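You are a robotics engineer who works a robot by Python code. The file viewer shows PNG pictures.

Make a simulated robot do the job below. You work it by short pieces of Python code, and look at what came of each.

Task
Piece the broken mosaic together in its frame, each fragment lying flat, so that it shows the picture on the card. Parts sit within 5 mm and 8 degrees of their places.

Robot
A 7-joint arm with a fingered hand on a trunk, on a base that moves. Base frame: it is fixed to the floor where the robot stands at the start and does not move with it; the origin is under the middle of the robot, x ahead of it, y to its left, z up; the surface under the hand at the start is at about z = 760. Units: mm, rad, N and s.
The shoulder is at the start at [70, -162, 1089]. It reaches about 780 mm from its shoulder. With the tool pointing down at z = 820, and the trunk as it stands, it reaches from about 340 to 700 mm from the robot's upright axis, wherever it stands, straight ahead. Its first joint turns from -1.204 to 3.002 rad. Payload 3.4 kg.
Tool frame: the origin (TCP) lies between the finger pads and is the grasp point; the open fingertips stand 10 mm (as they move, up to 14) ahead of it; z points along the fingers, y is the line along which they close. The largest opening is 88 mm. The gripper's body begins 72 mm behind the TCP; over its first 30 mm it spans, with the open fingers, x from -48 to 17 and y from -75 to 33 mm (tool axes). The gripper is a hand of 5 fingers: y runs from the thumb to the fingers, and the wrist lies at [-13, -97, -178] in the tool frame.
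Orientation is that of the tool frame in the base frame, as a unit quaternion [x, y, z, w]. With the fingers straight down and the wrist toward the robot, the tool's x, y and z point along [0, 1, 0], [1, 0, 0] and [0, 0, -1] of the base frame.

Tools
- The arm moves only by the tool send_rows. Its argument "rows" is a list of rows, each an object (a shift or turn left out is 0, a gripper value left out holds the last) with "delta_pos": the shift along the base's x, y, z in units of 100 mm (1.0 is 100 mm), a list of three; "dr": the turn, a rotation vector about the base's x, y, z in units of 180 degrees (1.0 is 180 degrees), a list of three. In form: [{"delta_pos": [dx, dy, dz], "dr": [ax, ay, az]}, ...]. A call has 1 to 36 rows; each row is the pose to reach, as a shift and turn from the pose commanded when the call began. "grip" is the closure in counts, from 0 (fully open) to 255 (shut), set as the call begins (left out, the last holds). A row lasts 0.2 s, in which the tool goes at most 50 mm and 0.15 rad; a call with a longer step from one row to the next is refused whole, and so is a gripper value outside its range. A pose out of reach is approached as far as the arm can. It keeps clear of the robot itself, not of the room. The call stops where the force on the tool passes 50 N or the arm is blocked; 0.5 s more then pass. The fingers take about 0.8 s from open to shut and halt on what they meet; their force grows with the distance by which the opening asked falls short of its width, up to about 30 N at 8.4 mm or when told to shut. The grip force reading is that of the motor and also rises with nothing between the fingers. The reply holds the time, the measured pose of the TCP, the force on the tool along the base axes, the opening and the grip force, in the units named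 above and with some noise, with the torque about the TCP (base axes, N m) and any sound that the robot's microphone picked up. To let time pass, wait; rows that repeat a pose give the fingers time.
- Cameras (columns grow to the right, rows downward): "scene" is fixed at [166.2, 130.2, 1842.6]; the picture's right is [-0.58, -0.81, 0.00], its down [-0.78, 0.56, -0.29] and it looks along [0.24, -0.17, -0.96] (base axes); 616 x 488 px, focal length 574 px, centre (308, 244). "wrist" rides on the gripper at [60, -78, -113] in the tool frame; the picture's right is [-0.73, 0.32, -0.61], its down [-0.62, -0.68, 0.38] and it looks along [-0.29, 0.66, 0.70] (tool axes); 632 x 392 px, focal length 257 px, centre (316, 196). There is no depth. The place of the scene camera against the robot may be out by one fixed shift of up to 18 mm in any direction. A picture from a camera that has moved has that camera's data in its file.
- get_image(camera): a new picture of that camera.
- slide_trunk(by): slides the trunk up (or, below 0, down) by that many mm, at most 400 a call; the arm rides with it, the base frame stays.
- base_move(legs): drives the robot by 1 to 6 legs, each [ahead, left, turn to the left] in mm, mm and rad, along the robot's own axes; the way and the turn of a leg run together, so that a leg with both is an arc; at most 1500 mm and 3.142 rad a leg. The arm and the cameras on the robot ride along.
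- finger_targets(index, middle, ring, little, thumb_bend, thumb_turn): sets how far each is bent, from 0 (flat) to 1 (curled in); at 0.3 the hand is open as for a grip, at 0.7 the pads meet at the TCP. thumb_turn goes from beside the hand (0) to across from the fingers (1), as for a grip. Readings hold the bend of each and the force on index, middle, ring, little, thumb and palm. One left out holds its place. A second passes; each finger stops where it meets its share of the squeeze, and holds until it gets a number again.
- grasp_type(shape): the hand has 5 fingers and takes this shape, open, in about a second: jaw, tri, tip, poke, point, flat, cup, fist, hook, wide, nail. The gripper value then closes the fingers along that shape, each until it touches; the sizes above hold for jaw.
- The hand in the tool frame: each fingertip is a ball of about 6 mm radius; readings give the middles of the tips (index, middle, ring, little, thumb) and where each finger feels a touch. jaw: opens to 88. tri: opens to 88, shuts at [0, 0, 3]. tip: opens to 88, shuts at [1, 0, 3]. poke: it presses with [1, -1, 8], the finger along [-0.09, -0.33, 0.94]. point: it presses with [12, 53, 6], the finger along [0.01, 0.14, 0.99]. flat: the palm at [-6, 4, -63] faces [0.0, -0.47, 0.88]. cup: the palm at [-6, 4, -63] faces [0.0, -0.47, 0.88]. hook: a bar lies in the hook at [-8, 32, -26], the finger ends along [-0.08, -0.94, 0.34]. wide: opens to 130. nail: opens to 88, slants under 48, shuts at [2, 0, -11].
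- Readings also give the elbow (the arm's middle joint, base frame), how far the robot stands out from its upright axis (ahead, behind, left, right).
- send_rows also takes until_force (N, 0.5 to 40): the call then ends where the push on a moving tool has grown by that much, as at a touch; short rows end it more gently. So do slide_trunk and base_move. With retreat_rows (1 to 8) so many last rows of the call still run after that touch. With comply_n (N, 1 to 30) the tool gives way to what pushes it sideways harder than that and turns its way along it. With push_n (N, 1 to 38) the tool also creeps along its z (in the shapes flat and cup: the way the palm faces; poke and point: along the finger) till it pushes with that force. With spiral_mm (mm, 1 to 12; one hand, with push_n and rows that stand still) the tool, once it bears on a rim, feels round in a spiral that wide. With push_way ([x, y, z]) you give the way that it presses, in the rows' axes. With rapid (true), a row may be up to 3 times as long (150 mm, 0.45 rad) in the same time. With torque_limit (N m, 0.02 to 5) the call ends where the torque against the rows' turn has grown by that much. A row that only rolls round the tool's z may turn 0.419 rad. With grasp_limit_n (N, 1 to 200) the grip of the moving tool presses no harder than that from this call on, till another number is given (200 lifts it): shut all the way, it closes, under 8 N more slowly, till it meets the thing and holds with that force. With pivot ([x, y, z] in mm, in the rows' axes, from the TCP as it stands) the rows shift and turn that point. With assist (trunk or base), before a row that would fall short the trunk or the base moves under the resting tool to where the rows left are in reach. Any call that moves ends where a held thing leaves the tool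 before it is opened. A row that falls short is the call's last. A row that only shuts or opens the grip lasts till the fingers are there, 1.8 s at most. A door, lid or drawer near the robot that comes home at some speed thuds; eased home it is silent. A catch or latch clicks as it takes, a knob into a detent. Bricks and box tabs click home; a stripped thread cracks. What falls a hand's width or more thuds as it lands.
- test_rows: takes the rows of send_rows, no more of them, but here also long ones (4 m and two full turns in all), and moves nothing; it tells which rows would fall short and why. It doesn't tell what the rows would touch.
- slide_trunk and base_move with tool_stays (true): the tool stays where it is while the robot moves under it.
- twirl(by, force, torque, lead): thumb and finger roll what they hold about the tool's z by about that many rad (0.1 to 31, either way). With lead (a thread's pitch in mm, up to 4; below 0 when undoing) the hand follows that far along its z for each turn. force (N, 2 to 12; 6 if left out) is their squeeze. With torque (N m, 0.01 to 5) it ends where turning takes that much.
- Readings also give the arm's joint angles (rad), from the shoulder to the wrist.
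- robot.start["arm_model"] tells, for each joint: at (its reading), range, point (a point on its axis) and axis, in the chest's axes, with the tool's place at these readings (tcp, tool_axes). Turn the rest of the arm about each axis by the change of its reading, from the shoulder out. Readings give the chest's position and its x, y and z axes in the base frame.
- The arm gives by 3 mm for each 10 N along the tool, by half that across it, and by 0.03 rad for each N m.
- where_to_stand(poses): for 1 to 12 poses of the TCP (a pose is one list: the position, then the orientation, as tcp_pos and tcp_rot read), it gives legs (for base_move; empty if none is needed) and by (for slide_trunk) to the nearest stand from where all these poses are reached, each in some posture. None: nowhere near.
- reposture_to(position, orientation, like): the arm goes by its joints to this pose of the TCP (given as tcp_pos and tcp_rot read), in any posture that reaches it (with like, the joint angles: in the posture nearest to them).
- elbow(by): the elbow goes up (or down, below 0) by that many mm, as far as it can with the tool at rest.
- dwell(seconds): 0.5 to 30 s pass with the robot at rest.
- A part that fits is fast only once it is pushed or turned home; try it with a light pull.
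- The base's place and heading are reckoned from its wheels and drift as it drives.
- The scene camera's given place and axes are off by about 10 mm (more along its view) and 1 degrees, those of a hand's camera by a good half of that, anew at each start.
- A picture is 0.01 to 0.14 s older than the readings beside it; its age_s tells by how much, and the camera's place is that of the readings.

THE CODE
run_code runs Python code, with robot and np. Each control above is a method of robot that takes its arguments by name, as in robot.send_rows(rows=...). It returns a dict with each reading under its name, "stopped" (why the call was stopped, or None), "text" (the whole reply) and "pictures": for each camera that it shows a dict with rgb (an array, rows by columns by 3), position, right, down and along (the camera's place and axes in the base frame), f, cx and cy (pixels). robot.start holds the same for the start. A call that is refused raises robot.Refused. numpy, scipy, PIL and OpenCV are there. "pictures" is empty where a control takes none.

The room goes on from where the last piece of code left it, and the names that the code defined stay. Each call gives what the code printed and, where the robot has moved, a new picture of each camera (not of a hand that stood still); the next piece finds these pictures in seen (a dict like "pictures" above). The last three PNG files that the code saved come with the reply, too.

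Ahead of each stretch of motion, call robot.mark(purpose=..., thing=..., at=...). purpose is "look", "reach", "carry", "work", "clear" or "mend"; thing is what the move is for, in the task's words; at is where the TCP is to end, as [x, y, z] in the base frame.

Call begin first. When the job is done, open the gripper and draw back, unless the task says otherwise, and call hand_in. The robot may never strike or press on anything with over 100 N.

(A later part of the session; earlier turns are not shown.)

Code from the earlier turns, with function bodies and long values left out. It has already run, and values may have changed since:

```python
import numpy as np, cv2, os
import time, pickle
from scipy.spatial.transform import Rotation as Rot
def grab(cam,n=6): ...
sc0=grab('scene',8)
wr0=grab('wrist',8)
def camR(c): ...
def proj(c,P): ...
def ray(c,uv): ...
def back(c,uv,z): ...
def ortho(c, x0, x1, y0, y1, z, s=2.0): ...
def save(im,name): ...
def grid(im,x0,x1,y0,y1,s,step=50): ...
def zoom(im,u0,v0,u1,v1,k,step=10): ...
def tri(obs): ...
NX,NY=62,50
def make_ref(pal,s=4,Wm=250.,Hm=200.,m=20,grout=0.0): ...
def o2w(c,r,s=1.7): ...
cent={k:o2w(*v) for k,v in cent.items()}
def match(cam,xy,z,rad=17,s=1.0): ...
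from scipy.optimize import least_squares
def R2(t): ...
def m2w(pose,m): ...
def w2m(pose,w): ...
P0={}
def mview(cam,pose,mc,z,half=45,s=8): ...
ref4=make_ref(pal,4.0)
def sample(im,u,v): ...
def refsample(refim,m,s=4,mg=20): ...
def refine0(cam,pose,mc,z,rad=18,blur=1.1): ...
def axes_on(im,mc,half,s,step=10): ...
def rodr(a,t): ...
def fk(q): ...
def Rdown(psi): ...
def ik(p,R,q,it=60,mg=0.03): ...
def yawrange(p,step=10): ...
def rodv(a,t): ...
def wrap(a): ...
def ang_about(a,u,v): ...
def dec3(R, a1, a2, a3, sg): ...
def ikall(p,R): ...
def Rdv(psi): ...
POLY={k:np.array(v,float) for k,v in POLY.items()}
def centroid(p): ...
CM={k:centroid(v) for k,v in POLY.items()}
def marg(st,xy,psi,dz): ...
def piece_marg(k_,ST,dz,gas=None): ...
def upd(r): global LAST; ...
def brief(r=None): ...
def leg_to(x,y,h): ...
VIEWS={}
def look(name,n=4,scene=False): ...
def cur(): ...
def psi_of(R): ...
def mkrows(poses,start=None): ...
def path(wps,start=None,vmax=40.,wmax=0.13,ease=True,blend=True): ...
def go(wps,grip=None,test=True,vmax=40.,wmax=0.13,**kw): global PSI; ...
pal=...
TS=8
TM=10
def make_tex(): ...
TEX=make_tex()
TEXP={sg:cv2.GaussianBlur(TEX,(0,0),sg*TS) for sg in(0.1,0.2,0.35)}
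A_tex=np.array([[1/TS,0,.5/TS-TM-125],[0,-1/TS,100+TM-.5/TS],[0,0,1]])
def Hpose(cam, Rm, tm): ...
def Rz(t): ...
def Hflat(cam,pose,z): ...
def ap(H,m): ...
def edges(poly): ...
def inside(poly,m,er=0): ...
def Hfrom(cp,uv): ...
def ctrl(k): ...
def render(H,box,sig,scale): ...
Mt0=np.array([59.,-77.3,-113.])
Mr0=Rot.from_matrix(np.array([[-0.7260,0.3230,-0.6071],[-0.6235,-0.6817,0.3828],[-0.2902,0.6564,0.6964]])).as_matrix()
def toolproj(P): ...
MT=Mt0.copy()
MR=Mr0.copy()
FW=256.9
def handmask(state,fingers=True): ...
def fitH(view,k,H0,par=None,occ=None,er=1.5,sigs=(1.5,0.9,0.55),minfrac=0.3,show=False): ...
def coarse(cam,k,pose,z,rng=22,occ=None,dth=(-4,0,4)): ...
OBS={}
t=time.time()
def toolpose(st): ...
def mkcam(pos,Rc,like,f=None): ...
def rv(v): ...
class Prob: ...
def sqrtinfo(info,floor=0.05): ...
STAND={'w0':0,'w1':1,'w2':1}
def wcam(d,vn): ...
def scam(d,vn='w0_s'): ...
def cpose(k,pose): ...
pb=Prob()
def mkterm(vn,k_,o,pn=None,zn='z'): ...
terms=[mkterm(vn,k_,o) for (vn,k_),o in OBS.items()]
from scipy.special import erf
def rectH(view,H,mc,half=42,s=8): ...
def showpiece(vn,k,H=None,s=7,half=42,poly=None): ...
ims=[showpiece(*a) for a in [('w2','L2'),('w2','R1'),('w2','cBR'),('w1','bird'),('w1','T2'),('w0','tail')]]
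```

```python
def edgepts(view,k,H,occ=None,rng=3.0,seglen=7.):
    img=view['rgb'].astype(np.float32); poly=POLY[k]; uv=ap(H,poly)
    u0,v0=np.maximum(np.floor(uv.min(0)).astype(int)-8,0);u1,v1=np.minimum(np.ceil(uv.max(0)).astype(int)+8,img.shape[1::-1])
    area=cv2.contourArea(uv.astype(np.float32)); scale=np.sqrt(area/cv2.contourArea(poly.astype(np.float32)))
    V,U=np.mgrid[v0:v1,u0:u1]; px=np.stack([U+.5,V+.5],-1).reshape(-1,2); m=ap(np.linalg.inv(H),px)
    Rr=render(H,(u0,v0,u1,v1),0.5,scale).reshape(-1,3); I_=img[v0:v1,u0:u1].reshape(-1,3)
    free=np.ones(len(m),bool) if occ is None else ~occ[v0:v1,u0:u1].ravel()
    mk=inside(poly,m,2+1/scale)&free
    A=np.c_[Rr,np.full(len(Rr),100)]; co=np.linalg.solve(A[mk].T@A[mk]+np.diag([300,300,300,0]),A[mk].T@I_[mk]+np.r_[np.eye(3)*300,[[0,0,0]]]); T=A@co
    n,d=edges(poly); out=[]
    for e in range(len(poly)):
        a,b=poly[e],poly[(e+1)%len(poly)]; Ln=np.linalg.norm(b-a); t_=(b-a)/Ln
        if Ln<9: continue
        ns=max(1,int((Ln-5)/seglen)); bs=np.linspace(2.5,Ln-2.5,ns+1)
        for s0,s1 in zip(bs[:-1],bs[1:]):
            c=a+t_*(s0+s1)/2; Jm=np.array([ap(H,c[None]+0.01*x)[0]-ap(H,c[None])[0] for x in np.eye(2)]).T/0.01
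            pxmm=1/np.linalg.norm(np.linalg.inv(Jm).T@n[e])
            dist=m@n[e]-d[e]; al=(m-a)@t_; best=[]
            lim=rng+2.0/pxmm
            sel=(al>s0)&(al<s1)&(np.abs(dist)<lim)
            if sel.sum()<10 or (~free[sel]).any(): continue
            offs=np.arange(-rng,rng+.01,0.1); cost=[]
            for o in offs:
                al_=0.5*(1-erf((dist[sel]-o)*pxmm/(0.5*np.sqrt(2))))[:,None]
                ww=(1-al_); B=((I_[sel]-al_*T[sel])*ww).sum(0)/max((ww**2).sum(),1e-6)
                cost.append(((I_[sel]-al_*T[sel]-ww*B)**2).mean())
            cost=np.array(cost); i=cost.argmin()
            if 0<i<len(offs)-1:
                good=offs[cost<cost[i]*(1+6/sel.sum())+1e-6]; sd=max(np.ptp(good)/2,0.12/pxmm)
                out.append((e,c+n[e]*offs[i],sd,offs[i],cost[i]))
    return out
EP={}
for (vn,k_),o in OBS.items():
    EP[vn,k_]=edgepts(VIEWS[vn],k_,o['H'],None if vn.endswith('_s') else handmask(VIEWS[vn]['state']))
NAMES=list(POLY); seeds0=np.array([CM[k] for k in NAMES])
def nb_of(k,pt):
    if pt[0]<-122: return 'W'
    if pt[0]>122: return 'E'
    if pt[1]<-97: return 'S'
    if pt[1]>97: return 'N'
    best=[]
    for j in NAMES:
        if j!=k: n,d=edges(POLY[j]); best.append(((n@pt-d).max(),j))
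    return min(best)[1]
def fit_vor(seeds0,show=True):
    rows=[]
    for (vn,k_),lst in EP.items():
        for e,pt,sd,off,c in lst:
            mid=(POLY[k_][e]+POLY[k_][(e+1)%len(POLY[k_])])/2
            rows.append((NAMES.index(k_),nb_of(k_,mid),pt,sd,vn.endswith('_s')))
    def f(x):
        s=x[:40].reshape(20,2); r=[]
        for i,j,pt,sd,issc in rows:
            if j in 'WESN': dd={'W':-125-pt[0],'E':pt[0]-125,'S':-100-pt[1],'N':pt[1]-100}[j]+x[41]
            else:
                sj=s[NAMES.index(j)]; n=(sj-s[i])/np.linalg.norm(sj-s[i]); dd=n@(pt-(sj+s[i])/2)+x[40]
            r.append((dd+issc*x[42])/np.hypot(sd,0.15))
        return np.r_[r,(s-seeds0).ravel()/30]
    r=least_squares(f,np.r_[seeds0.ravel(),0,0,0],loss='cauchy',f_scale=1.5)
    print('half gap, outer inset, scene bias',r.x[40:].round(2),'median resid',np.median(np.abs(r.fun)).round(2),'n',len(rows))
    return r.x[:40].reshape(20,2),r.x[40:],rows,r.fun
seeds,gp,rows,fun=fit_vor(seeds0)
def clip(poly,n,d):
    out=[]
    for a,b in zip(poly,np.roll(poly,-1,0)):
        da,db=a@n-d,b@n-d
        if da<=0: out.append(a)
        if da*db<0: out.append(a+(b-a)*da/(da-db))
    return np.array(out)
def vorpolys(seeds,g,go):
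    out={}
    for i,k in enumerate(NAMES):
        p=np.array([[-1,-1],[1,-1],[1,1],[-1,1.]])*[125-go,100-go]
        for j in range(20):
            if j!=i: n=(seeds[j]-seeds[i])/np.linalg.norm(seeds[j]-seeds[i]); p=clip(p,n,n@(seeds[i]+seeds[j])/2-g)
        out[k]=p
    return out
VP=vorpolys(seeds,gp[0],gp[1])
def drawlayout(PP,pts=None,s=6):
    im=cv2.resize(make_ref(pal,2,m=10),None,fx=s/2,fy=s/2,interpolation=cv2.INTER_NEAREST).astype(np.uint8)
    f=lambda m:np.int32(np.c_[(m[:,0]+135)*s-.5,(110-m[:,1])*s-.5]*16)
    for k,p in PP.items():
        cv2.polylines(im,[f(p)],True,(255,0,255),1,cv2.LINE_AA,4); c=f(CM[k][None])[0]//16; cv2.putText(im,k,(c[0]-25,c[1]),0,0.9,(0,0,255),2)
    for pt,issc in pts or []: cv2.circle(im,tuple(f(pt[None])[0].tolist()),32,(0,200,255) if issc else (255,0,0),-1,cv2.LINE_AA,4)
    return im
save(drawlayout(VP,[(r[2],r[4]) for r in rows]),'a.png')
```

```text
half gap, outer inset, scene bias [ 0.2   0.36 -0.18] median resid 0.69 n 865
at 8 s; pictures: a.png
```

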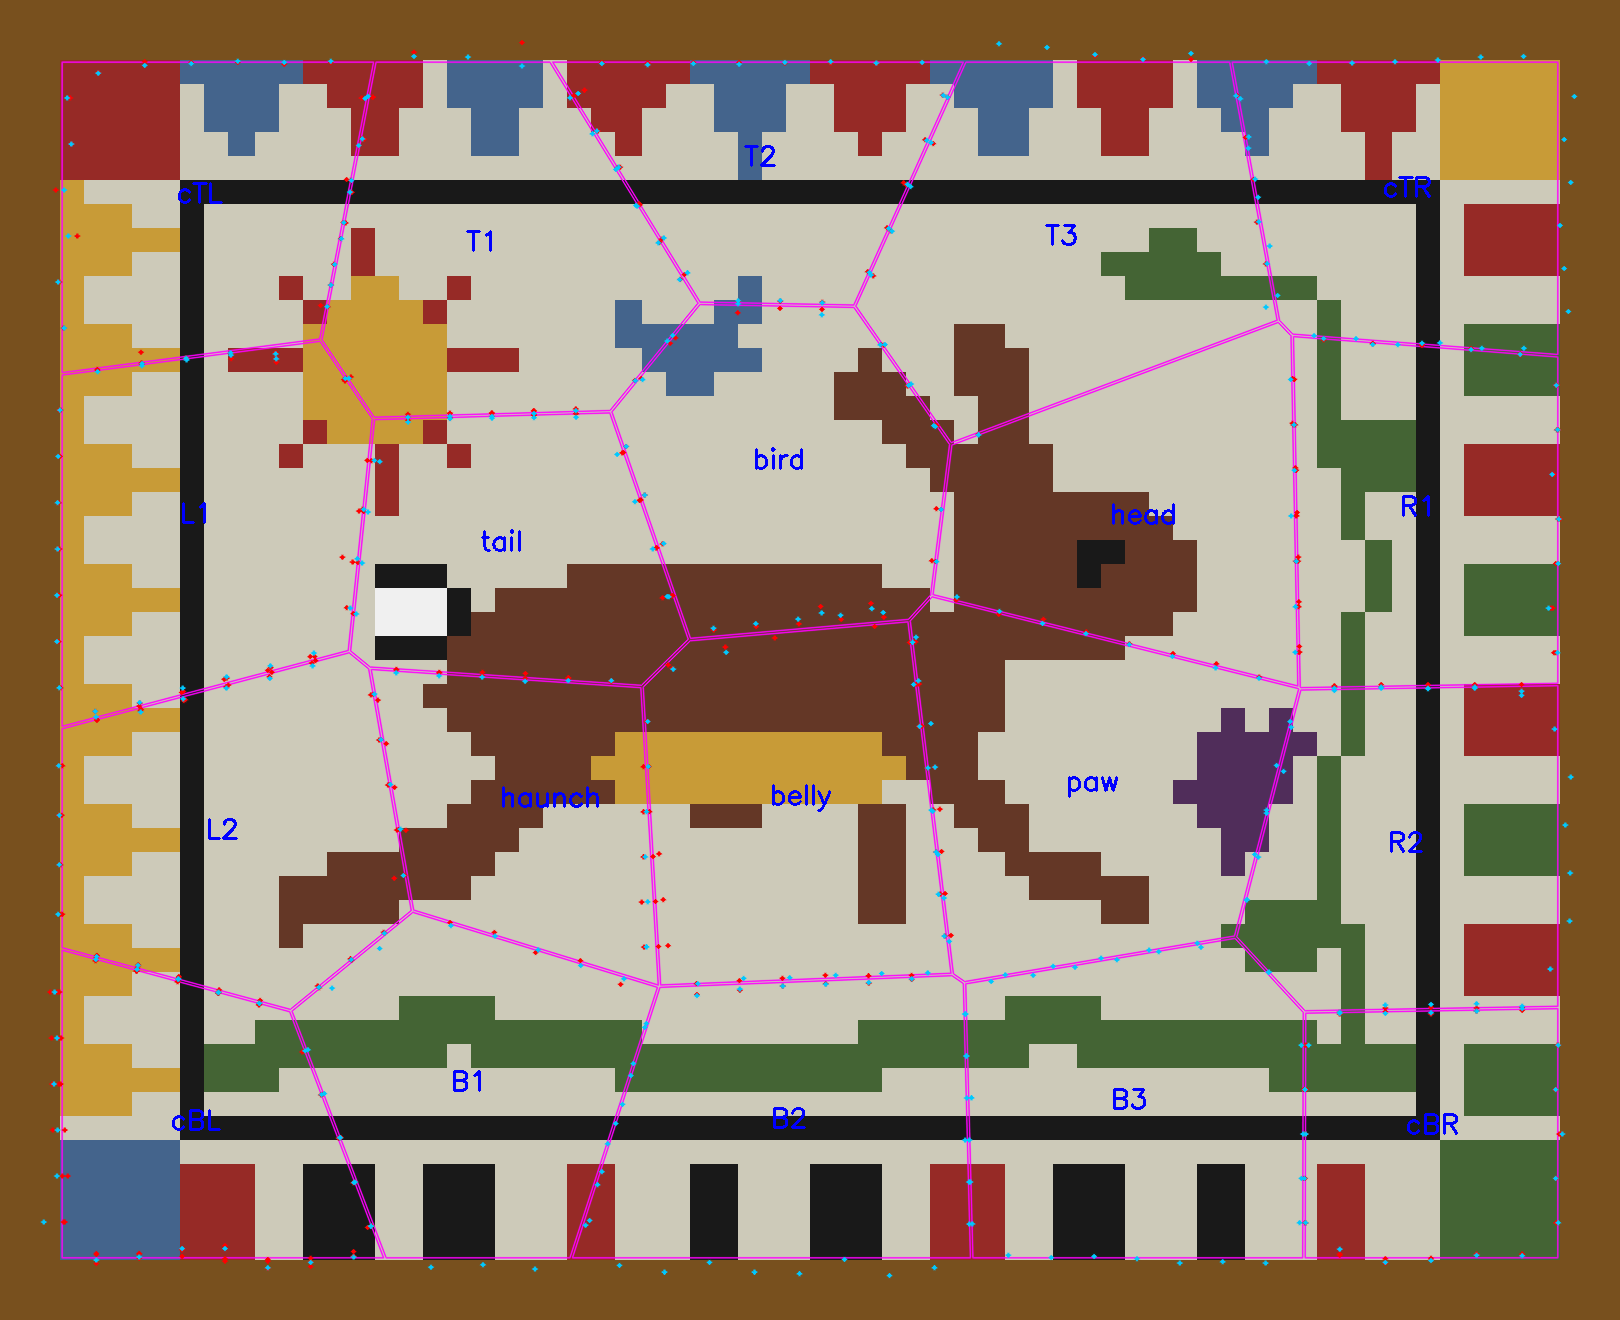

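```python
POLY.update(VP); CM_old=dict(CM); CM={k:centroid(v) for k,v in POLY.items()}
for (vn,k_),o in list(OBS.items()):
    occ=None if vn.endswith('_s') else handmask(VIEWS[vn]['state'])
    o2=fitH(VIEWS[vn],k_,o['H'],occ=occ,er=0.8,sigs=(0.8,0.55))
    if o2: OBS[vn,k_]=o2
    else: del OBS[vn,k_],EP[vn,k_]; continue
    EP[vn,k_]=edgepts(VIEWS[vn],k_,o2['H'],occ,rng=2.0)
seeds,gp,rows,fun=fit_vor(seeds)
POLY.update(vorpolys(seeds,0.3,0.3))
# frame: rim top edges. fr=(x,y,theta,a,b,w,z)
def frame_edges(fr):
    a,b,w=fr[3:6]; out=[]
    for sx,(A_,B_) in enumerate(((a,b),(a+w,b+w))):
        c=np.array([[-A_,-B_],[A_,-B_],[A_,B_],[-A_,B_]])
        for e in range(4): out.append((c[e],c[(e+1)%4]))
    return out
def frame_pts(cam,fr,occ=None,rng=3.,step=10.,which=range(8),excl=None):
    img=cam['rgb'].astype(np.float32); out=[]; Hh,Ww=img.shape[:2]
    for e,(a,b) in enumerate(frame_edges(fr)):
        if e not in which: continue
        Ln=np.linalg.norm(b-a);t_=(b-a)/Ln;n=np.array([t_[1],-t_[0]])*(1 if e>=4 else -1)  # away from the rim's wood
        offs=np.arange(-rng-1,rng+1.01,0.1)
        for s in np.arange(20,Ln-20,step):
            al=np.linspace(s-4,s+4,9); m=a+al[:,None,None]*t_+offs[None,:,None]*n
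            P=np.concatenate([m2w(fr[:3],m),np.full(m.shape[:2]+(1,),fr[6])],-1)
            if ((P-cam['position'])@cam['along']).min()<20: continue
            uv=proj(cam,P)-.5
            if uv.min()<2 or uv[...,0].max()>Ww-3 or uv[...,1].max()>Hh-3: continue
            if occ is not None and occ[uv[...,1].round().astype(int),uv[...,0].round().astype(int)].any(): continue
            pr=cv2.remap(img,uv[...,0].astype(np.float32),uv[...,1].astype(np.float32),cv2.INTER_CUBIC).mean(0)
            pxmm=np.linalg.norm(uv[4,-1]-uv[4,0])/np.ptp(offs)
            from scipy.ndimage import gaussian_filter1d
            g=gaussian_filter1d(pr,max(0.4/pxmm/0.1,1),axis=0,order=1,mode='nearest')/0.1/pxmm
            gg=-g[:,0] if e<4 else np.linalg.norm(g,axis=1)
            i=10+gg[10:-10].argmax()
            if gg[i]<12 or i in(10,len(offs)-11): continue
            out.append((e,uv[4,i]+.5,gg[i]))
    return out
def frame_res(cam,fr,pts):
    E=frame_edges(fr); r=[]
    es=np.array([p[0] for p in pts]); uv=np.array([p[1] for p in pts])
    A_=np.array([E[e][0] for e in es]);B_=np.array([E[e][1] for e in es])
    Pa=np.c_[m2w(fr[:3],A_),np.full(len(es),fr[6])]-cam['position'];Pb=np.c_[m2w(fr[:3],B_),np.full(len(es),fr[6])]-cam['position']
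    l=np.cross(Pa,Pb)@camR(cam).T
    return (l[:,0]*(uv[:,0]-cam['cx'])+l[:,1]*(uv[:,1]-cam['cy'])+l[:,2]*cam['f'])/np.hypot(l[:,0],l[:,1])
D={k:pb[k] for k in pb.idx}
cs=scam(D); 
fcs=back(cs,np.array([[251,288.5],[373.3,238.5],[419,335.5],[290.3,391]]),776)[:,:2]
fr=np.r_[fcs.mean(0),np.arctan2(*(fcs[1]+fcs[2]-fcs[0]-fcs[3])[::-1]),np.linalg.norm(fcs[1]+fcs[2]-fcs[0]-fcs[3])/4,np.linalg.norm(fcs[1]+fcs[0]-fcs[2]-fcs[3])/4,14,776]; print(fr)
FP={}
def build(extra=None):
    pb=Prob(); pb.add('mount',np.zeros(6),[6,6,6,.012,.012,.012]); pb.add('scene',np.zeros(6),[15,15,20,.025,.025,.025]); pb.add('fw',0,0.1)
    pb.add('z',780,10); pb.add('sc',[1,1],.0001); pb.add('st0',np.zeros(3),[4,4,.01]); pb.add('st1',np.zeros(3),1e-4)
    pb.add('fr',fr,[20,20,.1,10,10,5,10])
    for vn in STAND: pb.add('v_'+vn,np.zeros(6),[.3,.3,.3,.002,.002,.002])
    for k_ in P0: pb.add('p_'+k_,cpose(k_,P0[k_]),[50,50,.5])
    terms=[mkterm(vn,k_,o) for (vn,k_),o in OBS.items()]; names=list(OBS)
    for vn,pts in FP.items():
        for e in range(8):
            pe=[p for p in pts if p[0]==e]
            if len(pe)<2: continue
            def f(d,vn=vn,pe=pe): return frame_res(scam(d) if vn.endswith('_s') else wcam(d,vn),d['fr'],pe)/(0.12*np.sqrt(len(pe)))
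            terms.append((['fr']+(['scene'] if vn.endswith('_s') else ['mount','fw','v_'+vn,'st%d'%STAND[vn]]),f)); names.append((vn,e))
    if extra: extra(pb,terms,names)
    pb.solve(terms); pb.names=names; return pb
def inl(cam,fr,pts,tol=0.5):
    out=[]
    for e in range(8):
        pe=[p for p in pts if p[0]==e]
        if len(pe)<3: continue
        r=frame_res(cam,fr,pe); x=np.arange(len(r)); 
        from scipy.stats import theilslopes
        sl,ic,_,_=theilslopes(r,x); r=r-sl*x; r-=np.median(r)
        out+=[p for p,q in zip(pe,r) if abs(q)<tol]
    return out
for rep in range(2):
    for vn in ('w0_s','w0','w1','w2'):
        c=scam(D) if vn.endswith('_s') else wcam(D,vn)
        FP[vn]=inl(c,fr,frame_pts(c,fr,None if vn.endswith('_s') else handmask(VIEWS[vn]['state']),rng=3,which=(0,1,2,3)))
    pb=build(); D={k:pb[k] for k in pb.idx}; fr=D['fr']
    for k_ in ('mount','scene','z','fr'): print(k_,pb[k_].round(4),pb.e(k_).round(4))
print([(n,round(float(c),1)) for n,c in zip(pb.names,pb.chi) if c>1 or isinstance(n[1],int)])
def overlay(cam,fr,k=4,crop=None,polys=()):
    im=cv2.resize(np.clip(cam['rgb'],0,255).astype(np.uint8),None,fx=k,fy=k,interpolation=cv2.INTER_CUBIC)
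    def line(A,B,col):
        P=A+np.linspace(0,1,40)[:,None]*(B-A); P=P[(P-cam['position'])@cam['along']>20]
        if len(P)>1: cv2.polylines(im,[np.int32(np.clip(proj(cam,P)*k-.5,-1e5,1e5)*16)],False,col,1,cv2.LINE_AA,4)
    if fr is not None:
        for a,b in frame_edges(fr): line(np.r_[m2w(fr[:3],a),fr[6]],np.r_[m2w(fr[:3],b),fr[6]],(0,255,255))
    for P,col in polys:
        for a,b in zip(P,np.roll(P,-1,0)): line(a,b,col)
    if crop: im=im[crop[1]*k:crop[3]*k,crop[0]*k:crop[2]*k]
    return im
def wpoly(k,cp,z): return np.c_[(POLY[k]-CM[k])@R2(cp[2]).T+cp[:2],np.full(len(POLY[k]),z)]
z=D['z'][0]
save(overlay(wcam(D,'w2'),fr,5,(0,90,340,392),[(wpoly(k,D['p_'+k],z),(255,0,255)) for k in P0]+[(wpoly(k,D['p_'+k],z-18),(0,255,0)) for k in P0]),'a.png')
save(overlay(scam(D),fr,7,(230,220,440,410)),'b.png')
```

```text
half gap, outer inset, scene bias [ 0.18  0.35 -0.13] median resid 0.67 n 828
[311.95416585 -18.85263442  -1.77993287 125.52275441  99.96546861
  14.         776.        ]
mount [-9.1760e-01  2.0017e+00 -2.4631e+00 -4.0000e-03  1.2000e-03  9.0000e-04] [3.9641e+00 2.8350e+00 4.4629e+00 1.7000e-03 1.3000e-03 6.9000e-03]
scene [ 1.73450e+00  1.36320e+00 -2.43095e+01 -2.80000e-03 -1.49000e-02
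  1.57000e-02] [4.0910e+00 3.1893e+00 4.5710e+00 1.4000e-03 2.6000e-03 6.9000e-03]
z [778.3133] [4.4676]
fr [312.8693 -18.5827  -1.7824 126.153  101.3326  14.     776.832 ] [2.7966 3.4933 0.007  0.1791 0.142  5.     4.4879]
mount [-9.1480e-01  1.9922e+00 -2.6119e+00 -4.0000e-03  1.2000e-03  9.0000e-04] [3.9634e+00 2.8341e+00 4.4629e+00 1.7000e-03 1.3000e-03 6.9000e-03]
scene [ 1.78130e+00  1.37340e+00 -2.41384e+01 -2.80000e-03 -1.49000e-02
  1.57000e-02] [4.0313e+00 3.1770e+00 4.5563e+00 1.4000e-03 2.5000e-03 6.9000e-03]
z [778.4636] [4.4676]
fr [312.847  -18.567   -1.7825 126.1604 101.3301  14.     777.0569] [2.7946 3.4927 0.007  0.1349 0.142  5.     4.4864]
[(('w1', 'belly'), 1.0), (('w0', 'head'), 1.3), (('w0_s', 0), 0.1), (('w0_s', 1), 0.1), (('w0_s', 2), 0.2), (('w0_s', 3), 0.2), (('w0', 1), 0.2), (('w0', 2), 0.2), (('w1', 2), 0.5), (('w1', 3), 0.1), (('w2', 2), 0.5), (('w2', 3), 0.2)]
at 8 s; pictures: a.png, b.png
```

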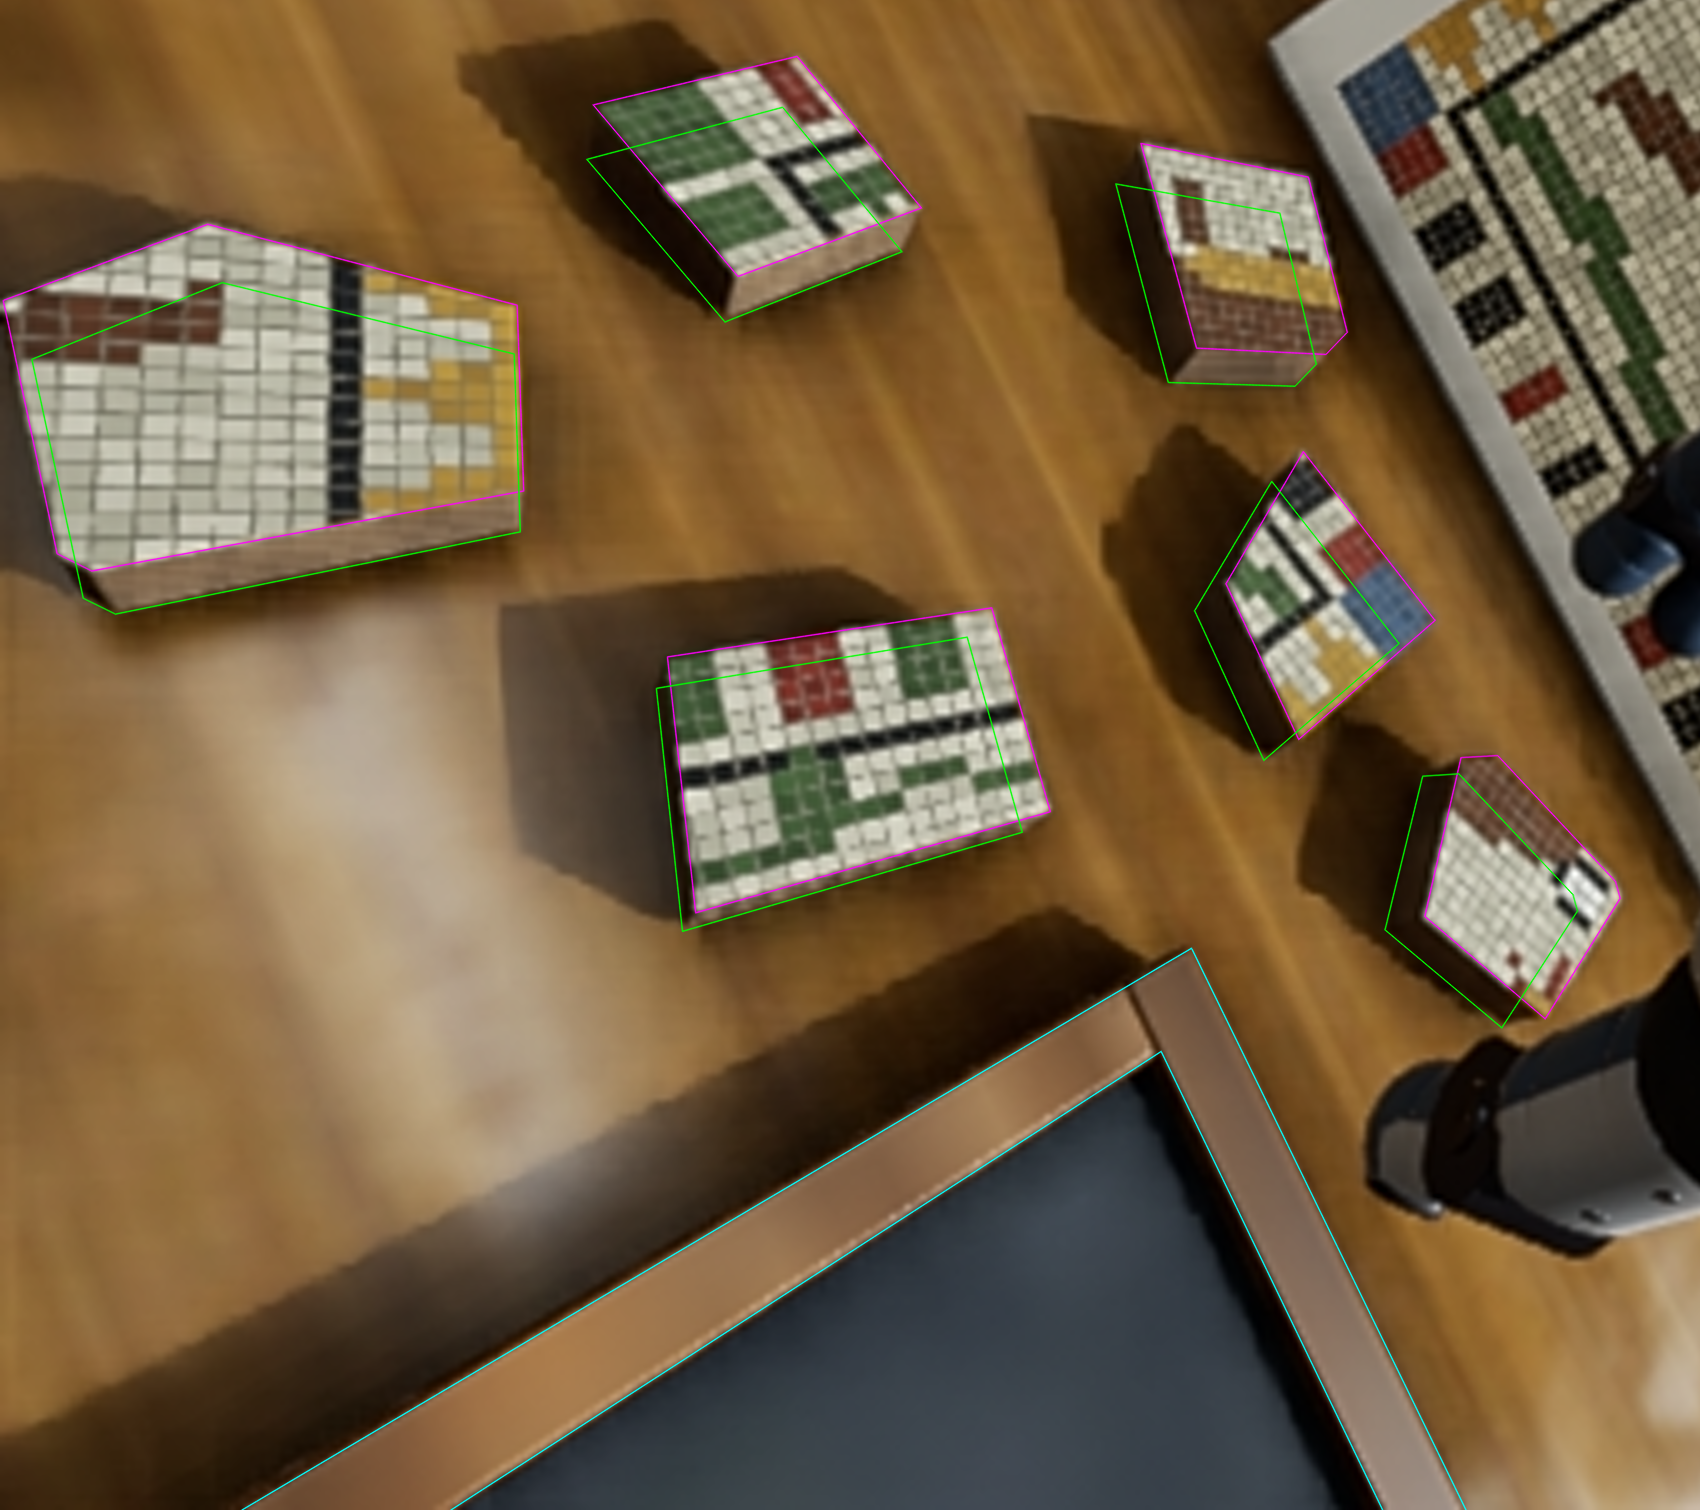

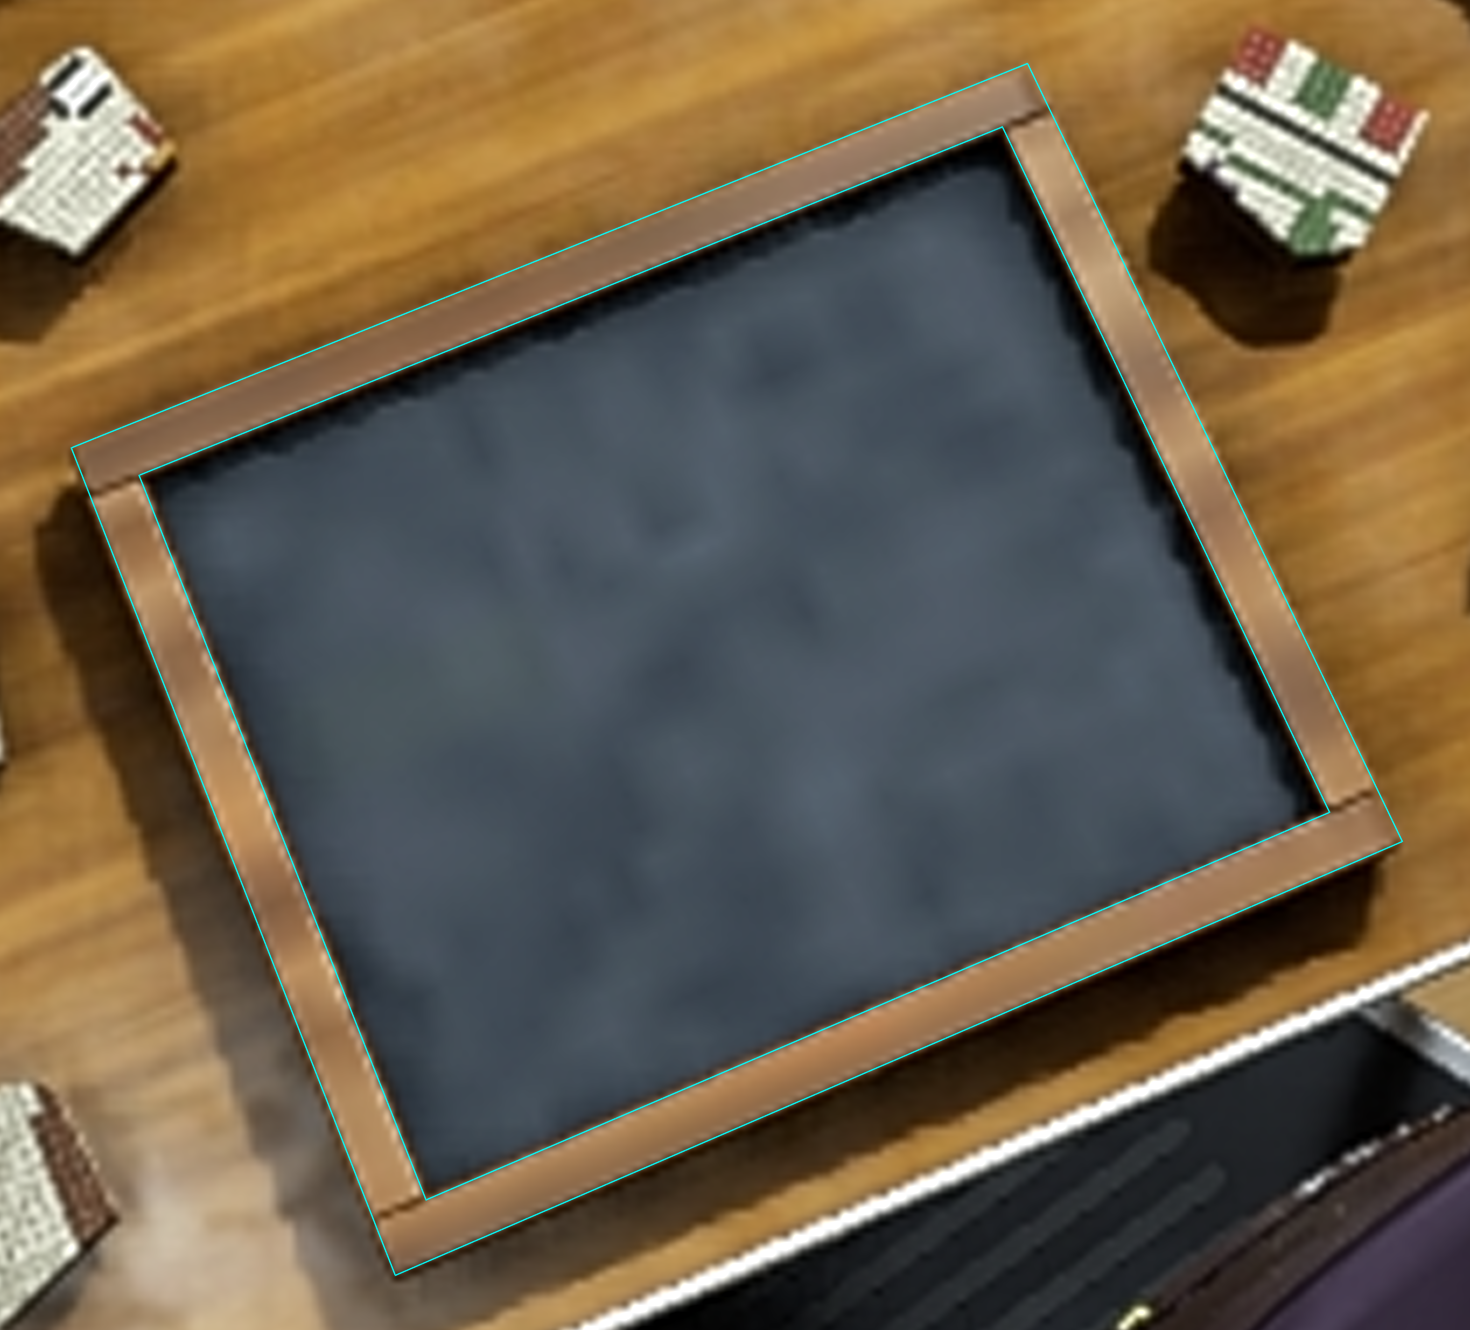

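```python
def setmount(D):
    global MT,MR,FW
    m=D['mount']; MT=Mt0+m[:3]; MR=Mr0@rv(m[3:]).T; FW=256.9+D['fw'][0]
setmount(D)
def tipsoverlay(v,k=8,crop=(250,160,380,370),rad=6.):
    im=cv2.resize(np.clip(255*(v['rgb']/255)**0.6,0,255).astype(np.uint8),None,fx=k,fy=k,interpolation=cv2.INTER_CUBIC)
    for tp in np.array(v['state']['fingertips']):
        d=tp-MT; dist=np.linalg.norm(d); d/=dist; a=np.cross(d,[1,0,0]);a/=np.linalg.norm(a);b=np.cross(d,a); t_=np.linspace(0,2*np.pi,60)[:,None]
        uv,_=toolproj(tp+rad*(a*np.cos(t_)+b*np.sin(t_)))
        cv2.polylines(im,[np.int32((uv*k-.5)*16)],True,(0,255,255),1,cv2.LINE_AA,4)
    return im[crop[1]*k:crop[3]*k,crop[0]*k:crop[2]*k]
save(np.hstack([tipsoverlay(VIEWS['w0'],6),tipsoverlay(VIEWS['w2'],6)]),'a.png')
for k_ in P0: print(k_,D['p_'+k_][:2].round(1),round(np.degrees(wrap(D['p_'+k_][2])),1),CM[k_].round(1),POLY[k_].round(1).tolist())
```

```text
belly [577.7 219.1] 148.2 [ -2.9 -25. ] [[23.2, -52.0], [16.3, 6.5], [-19.8, 3.1], [-27.6, -4.8], [-24.6, -53.9]]
cBL [530.9 135.7] 91.2 [-102.5  -77.9] [[-124.7, -99.7], [-71.1, -99.7], [-86.9, -58.8], [-124.7, -48.5]]
tail [525.8  52.1] 101.2 [-49.9  17.8] [[-20.2, 3.5], [-33.6, 41.0], [-72.5, 39.9], [-76.5, 1.5], [-73.2, -1.2], [-28.0, -4.4]]
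cBR [486.2 275.8] -177.7 [103.7 -79.1] [[82.7, -99.7], [124.7, -99.7], [124.7, -58.3], [82.7, -59.0]]
R1 [431.  163.1] 67.6 [102.6  24.1] [[124.7, -3.8], [124.7, 50.4], [80.7, 53.8], [81.8, -4.4]]
L2 [397.  258.6] 151.3 [-95.9 -29. ] [[-66.6, -41.8], [-73.6, -1.7], [-76.9, 1.1], [-124.7, -11.8], [-124.7, -47.8], [-86.7, -58.2]]
bird [301.8 215.8] -11.4 [-4.1 31.4] [[23.0, 36.3], [7.2, 58.5], [-18.4, 59.0], [-33.0, 41.2], [-19.7, 3.7], [16.4, 7.1], [20.0, 11.0]]
T2 [319.8 321.7] -70.5 [-7.3 82.6] [[25.0, 99.7], [-42.5, 99.7], [-18.4, 59.6], [7.1, 59.1]]
L1 [ 539.5 -119.5] -12.2 [-100.6   22.9] [[-77.1, 1.6], [-73.1, 40.2], [-81.7, 52.9], [-124.7, 47.4], [-124.7, -11.1]]
T1 [ 653.4 -184.4] -52.7 [-52.8  68.1] [[-18.9, 59.4], [-43.2, 99.7], [-72.2, 99.7], [-81.2, 53.3], [-72.6, 40.5], [-33.5, 41.6]]
cTL [ 675.7 -290.4] 95.9 [-101.4   76. ] [[-81.8, 53.5], [-72.8, 99.7], [-124.7, 99.7], [-124.7, 48.0]]
B1 [ 650.  -413.3] -93.7 [-56.1 -71.2] [[-70.5, -99.7], [-39.9, -99.7], [-25.4, -54.6], [-66.2, -42.2], [-86.3, -58.6]]
cTR [ 359.1 -335.9] 3.6 [99.9 76.8] [[124.7, 51.0], [124.7, 99.7], [70.7, 99.7], [77.9, 57.3], [80.6, 54.4]]
R2 [ 335. -227.] -65.0 [100.5 -31.9] [[124.7, -57.7], [124.7, -4.4], [81.9, -5.0], [71.2, -45.9], [82.5, -58.4]]
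B2 [ 288.5 -311.3] 72.5 [ -3.  -77.7] [[-39.2, -99.7], [26.8, -99.7], [25.6, -54.0], [23.5, -52.6], [-24.7, -54.5], [-24.8, -54.6]]
paw [ 198.8 -237.7] 17.4 [ 46.3 -21.7] [[70.6, -45.7], [81.3, -4.8], [20.4, 10.5], [16.8, 6.7], [23.8, -52.1], [25.9, -53.6]]
T3 [ 575.  -277.8] -133.9 [43.2 70.6] [[77.2, 57.3], [70.1, 99.7], [25.6, 99.7], [7.7, 58.9], [23.5, 36.8]]
B3 [ 557.9 -386.9] 58.5 [ 54.5 -75. ] [[27.4, -99.7], [82.1, -99.7], [82.1, -58.8], [70.8, -46.3], [26.2, -54.1]]
head [ 468.1 -229.5] 122.6 [55.5 24.7] [[81.2, -4.2], [80.1, 54.0], [77.5, 56.8], [23.6, 36.2], [20.6, 11.1]]
haunch [ 446.6 -367.1] -21.4 [-47.4 -25.2] [[-25.2, -54.1], [-28.2, -4.9], [-72.9, -1.8], [-66.0, -41.7]]
at 8 s; pictures: a.png
```

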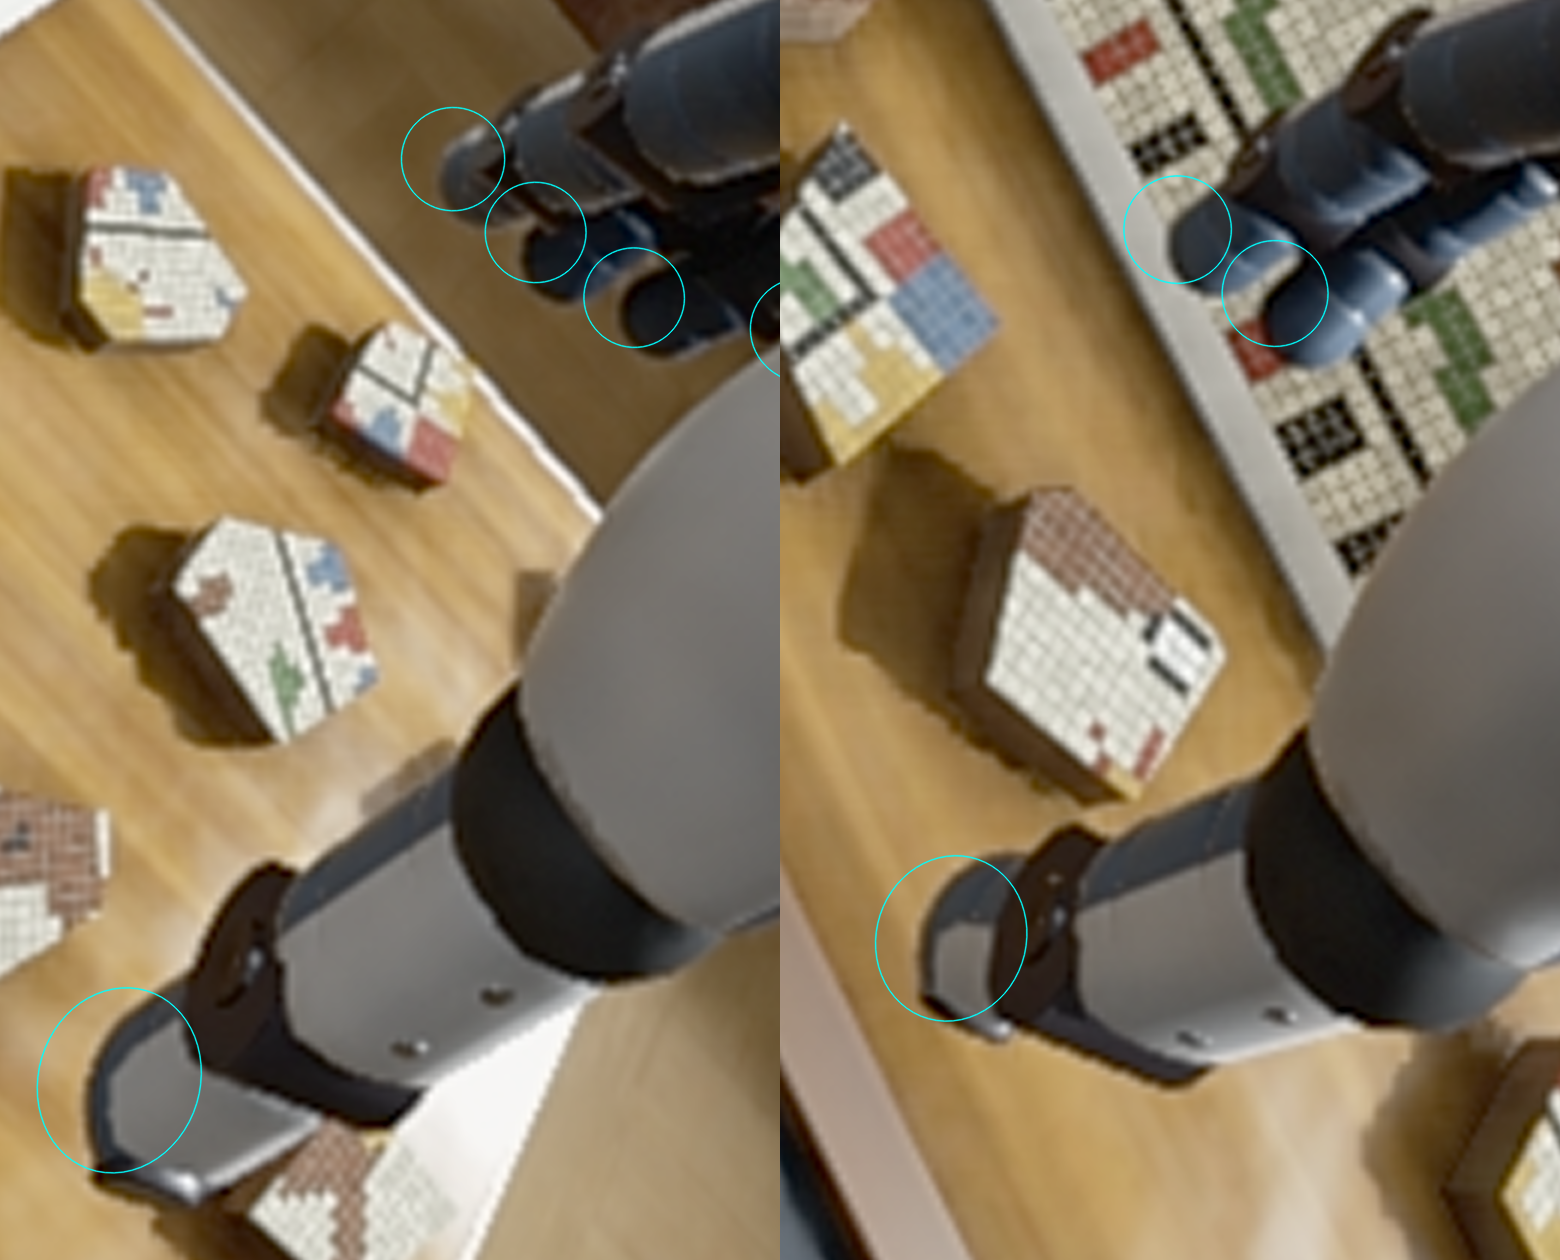

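```python
TIPOBS=[('w2',0,(322.5,201.2)),('w2',1,(338.7,213.0)),('w2',4,(285.7,317.5)),('w0',0,(331.2,189.7)),('w0',1,(344.7,202.5)),('w0',2,(361.3,212.2)),('w0',4,(278.3,343.3))]
def ex_tips(pb,terms,names):
    def f(d):
        m=d['mount'];r=[]
        for vn,i,uv in TIPOBS:
            q=(Mr0@rv(m[3:]).T)@(np.array(VIEWS[vn]['state']['fingertips'][i])-Mt0-m[:3])
            r+=[(316+256.9*q[0]/q[2]-uv[0])/1.5,(196+256.9*q[1]/q[2]-uv[1])/1.5]
        return np.array(r)
    terms.append((['mount'],f)); names.append('tips')
pb=build(ex_tips); D={k:pb[k] for k in pb.idx}; fr=D['fr']; setmount(D)
for k_ in ('mount','scene','z','fr','p_cBL'): print(k_,pb[k_].round(4),pb.e(k_).round(4))
print(pb.chi[-1])
# grips: faces pairs
def faces(k):
    p=POLY[k];n,d=edges(p);Ln=np.linalg.norm(np.roll(p,-1,0)-p,axis=1)
    return [(e,n[e],d[e],Ln[e],nb_of(k,(p[e]+p[(e+1)%len(p)])/2)) for e in range(len(p))]
for k_ in NAMES:
    F=[f for f in faces(k_) if f[3]>18]; s=[]
    for a in range(len(F)):
        for b in range(a):
            an=np.degrees(np.arccos(np.clip(-F[a][1]@F[b][1],-1,1)))
            if an<27: s.append('%s/%s %.0f deg w%.0f'%(F[a][4],F[b][4],an,F[a][2]-F[a][1]@CM[k_]+F[b][2]-F[b][1]@CM[k_]))
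    print(k_,s)
```

```text
mount [ 2.8951e+00  1.0553e+00 -1.8097e+00 -3.9000e-03  1.2000e-03 -5.6000e-03] [0.6605 0.6759 0.991  0.0016 0.0013 0.0038]
scene [-1.76400e-01  3.54120e+00 -2.49051e+01 -2.80000e-03 -1.48000e-02
  2.22000e-02] [2.4905e+00 1.6653e+00 1.3769e+00 1.4000e-03 2.4000e-03 3.7000e-03]
z [777.6552] [1.0186]
fr [311.7422 -15.4683  -1.776  126.1618 101.3292  14.     776.2621] [9.1980e-01 6.8810e-01 3.9000e-03 1.3480e-01 1.4160e-01 5.0000e+00
 1.1434e+00]
p_cBL [528.7699 140.2013  -4.6842] [0.8321 0.6656 0.0041]
0.42047957456631774
cTL ['W/T1 11 deg w47', 'L1/N 7 deg w49']
T1 ['tail/N 2 deg w59']
T2 ['bird/N 1 deg w40']
T3 ['bird/cTR 26 deg w67', 'head/N 21 deg w54']
cTR ['T3/E 10 deg w50', 'R1/N 4 deg w47']
L1 ['W/tail 6 deg w50', 'L2/cTL 8 deg w54']
tail ['L1/bird 26 deg w48', 'haunch/T1 6 deg w43']
bird ['tail/T3 16 deg w49', 'belly/T2 6 deg w53', 'head/tail 26 deg w50']
head ['bird/R1 8 deg w58']
R1 ['head/E 1 deg w43', 'R2/cTR 5 deg w56']
L2 ['W/haunch 10 deg w55', 'B1/L1 24 deg w53']
haunch ['L2/belly 6 deg w42', 'B1/tail 13 deg w43']
belly ['haunch/paw 3 deg w46', 'B2/bird 3 deg w58']
paw ['belly/R2 21 deg w56', 'B3/head 24 deg w53']
R2 ['paw/E 15 deg w49', 'cBR/R1 0 deg w53']
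cBL ['L2/S 15 deg w44', 'W/B1 21 deg w44']
B1 ['haunch/S 17 deg w53']
B2 ['belly/S 2 deg w46', 'B1/B3 19 deg w57']
B3 ['paw/S 10 deg w50', 'B2/cBR 2 deg w55']
cBR ['R2/S 1 deg w41', 'B3/E 0 deg w42']
at 8 s; pictures: none, as the robot has not moved
```

```python
c2=wcam(D,'w2'); z=D['z'][0]
L_=[]
for top,sh in (((229,119),(205.8,112.8)),((120,111),(92,102)),((133.6,221.4),(100,211)),((198.6,211.8),(169,204))):
    a=back(c2,np.array(top),z);b=back(c2,np.array(sh),z-16); print(a.round(1),((b-a)[:2]/16).round(3))
# inner shadow edge, far rim, in w2
for uv in ((226.5,305.5),(247,350),(266,390)):
    for d in (3,4,6):
        m=w2m(fr[:3],back(c2,np.array(uv),fr[6]-d)[:2]); print(uv,d,m.round(1),end=' | ')
    print()
print('light in frame axes',np.array([-0.75,1.0])@R2(fr[2]))
v=VIEWS['w2']; save(zoom(255*(v['rgb']/255)**0.45,200,270,300,392,12),'a.png')
v=VIEWS['w0']; save(zoom(255*(v['rgb']/255)**0.45,100,290,200,392,12),'b.png')
```

```text
[567.7 259.9 777.7] [-0.715  1.526]
[462.3 299.4 777.7] [-0.596  1.566]
[412.7 197.2 777.7] [-0.692  1.553]
[462.8 176.7 777.7] [-0.752  1.505]
(226.5, 305.5) 3 [-124.6   95.6] | (226.5, 305.5) 4 [-124.5   96. ] | (226.5, 305.5) 6 [-124.2   96.7] | 
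(247, 350) 3 [-79.6  94.9] | (247, 350) 4 [-79.3  95.3] | (247, 350) 6 [-78.7  96. ] | 
(266, 390) 3 [-39.9  94.8] | (266, 390) 4 [-39.5  95.1] | (266, 390) 6 [-38.6  95.8] | 
light in frame axes [-0.8261907  -0.93803461]
at 8 s; pictures: a.png, b.png
```

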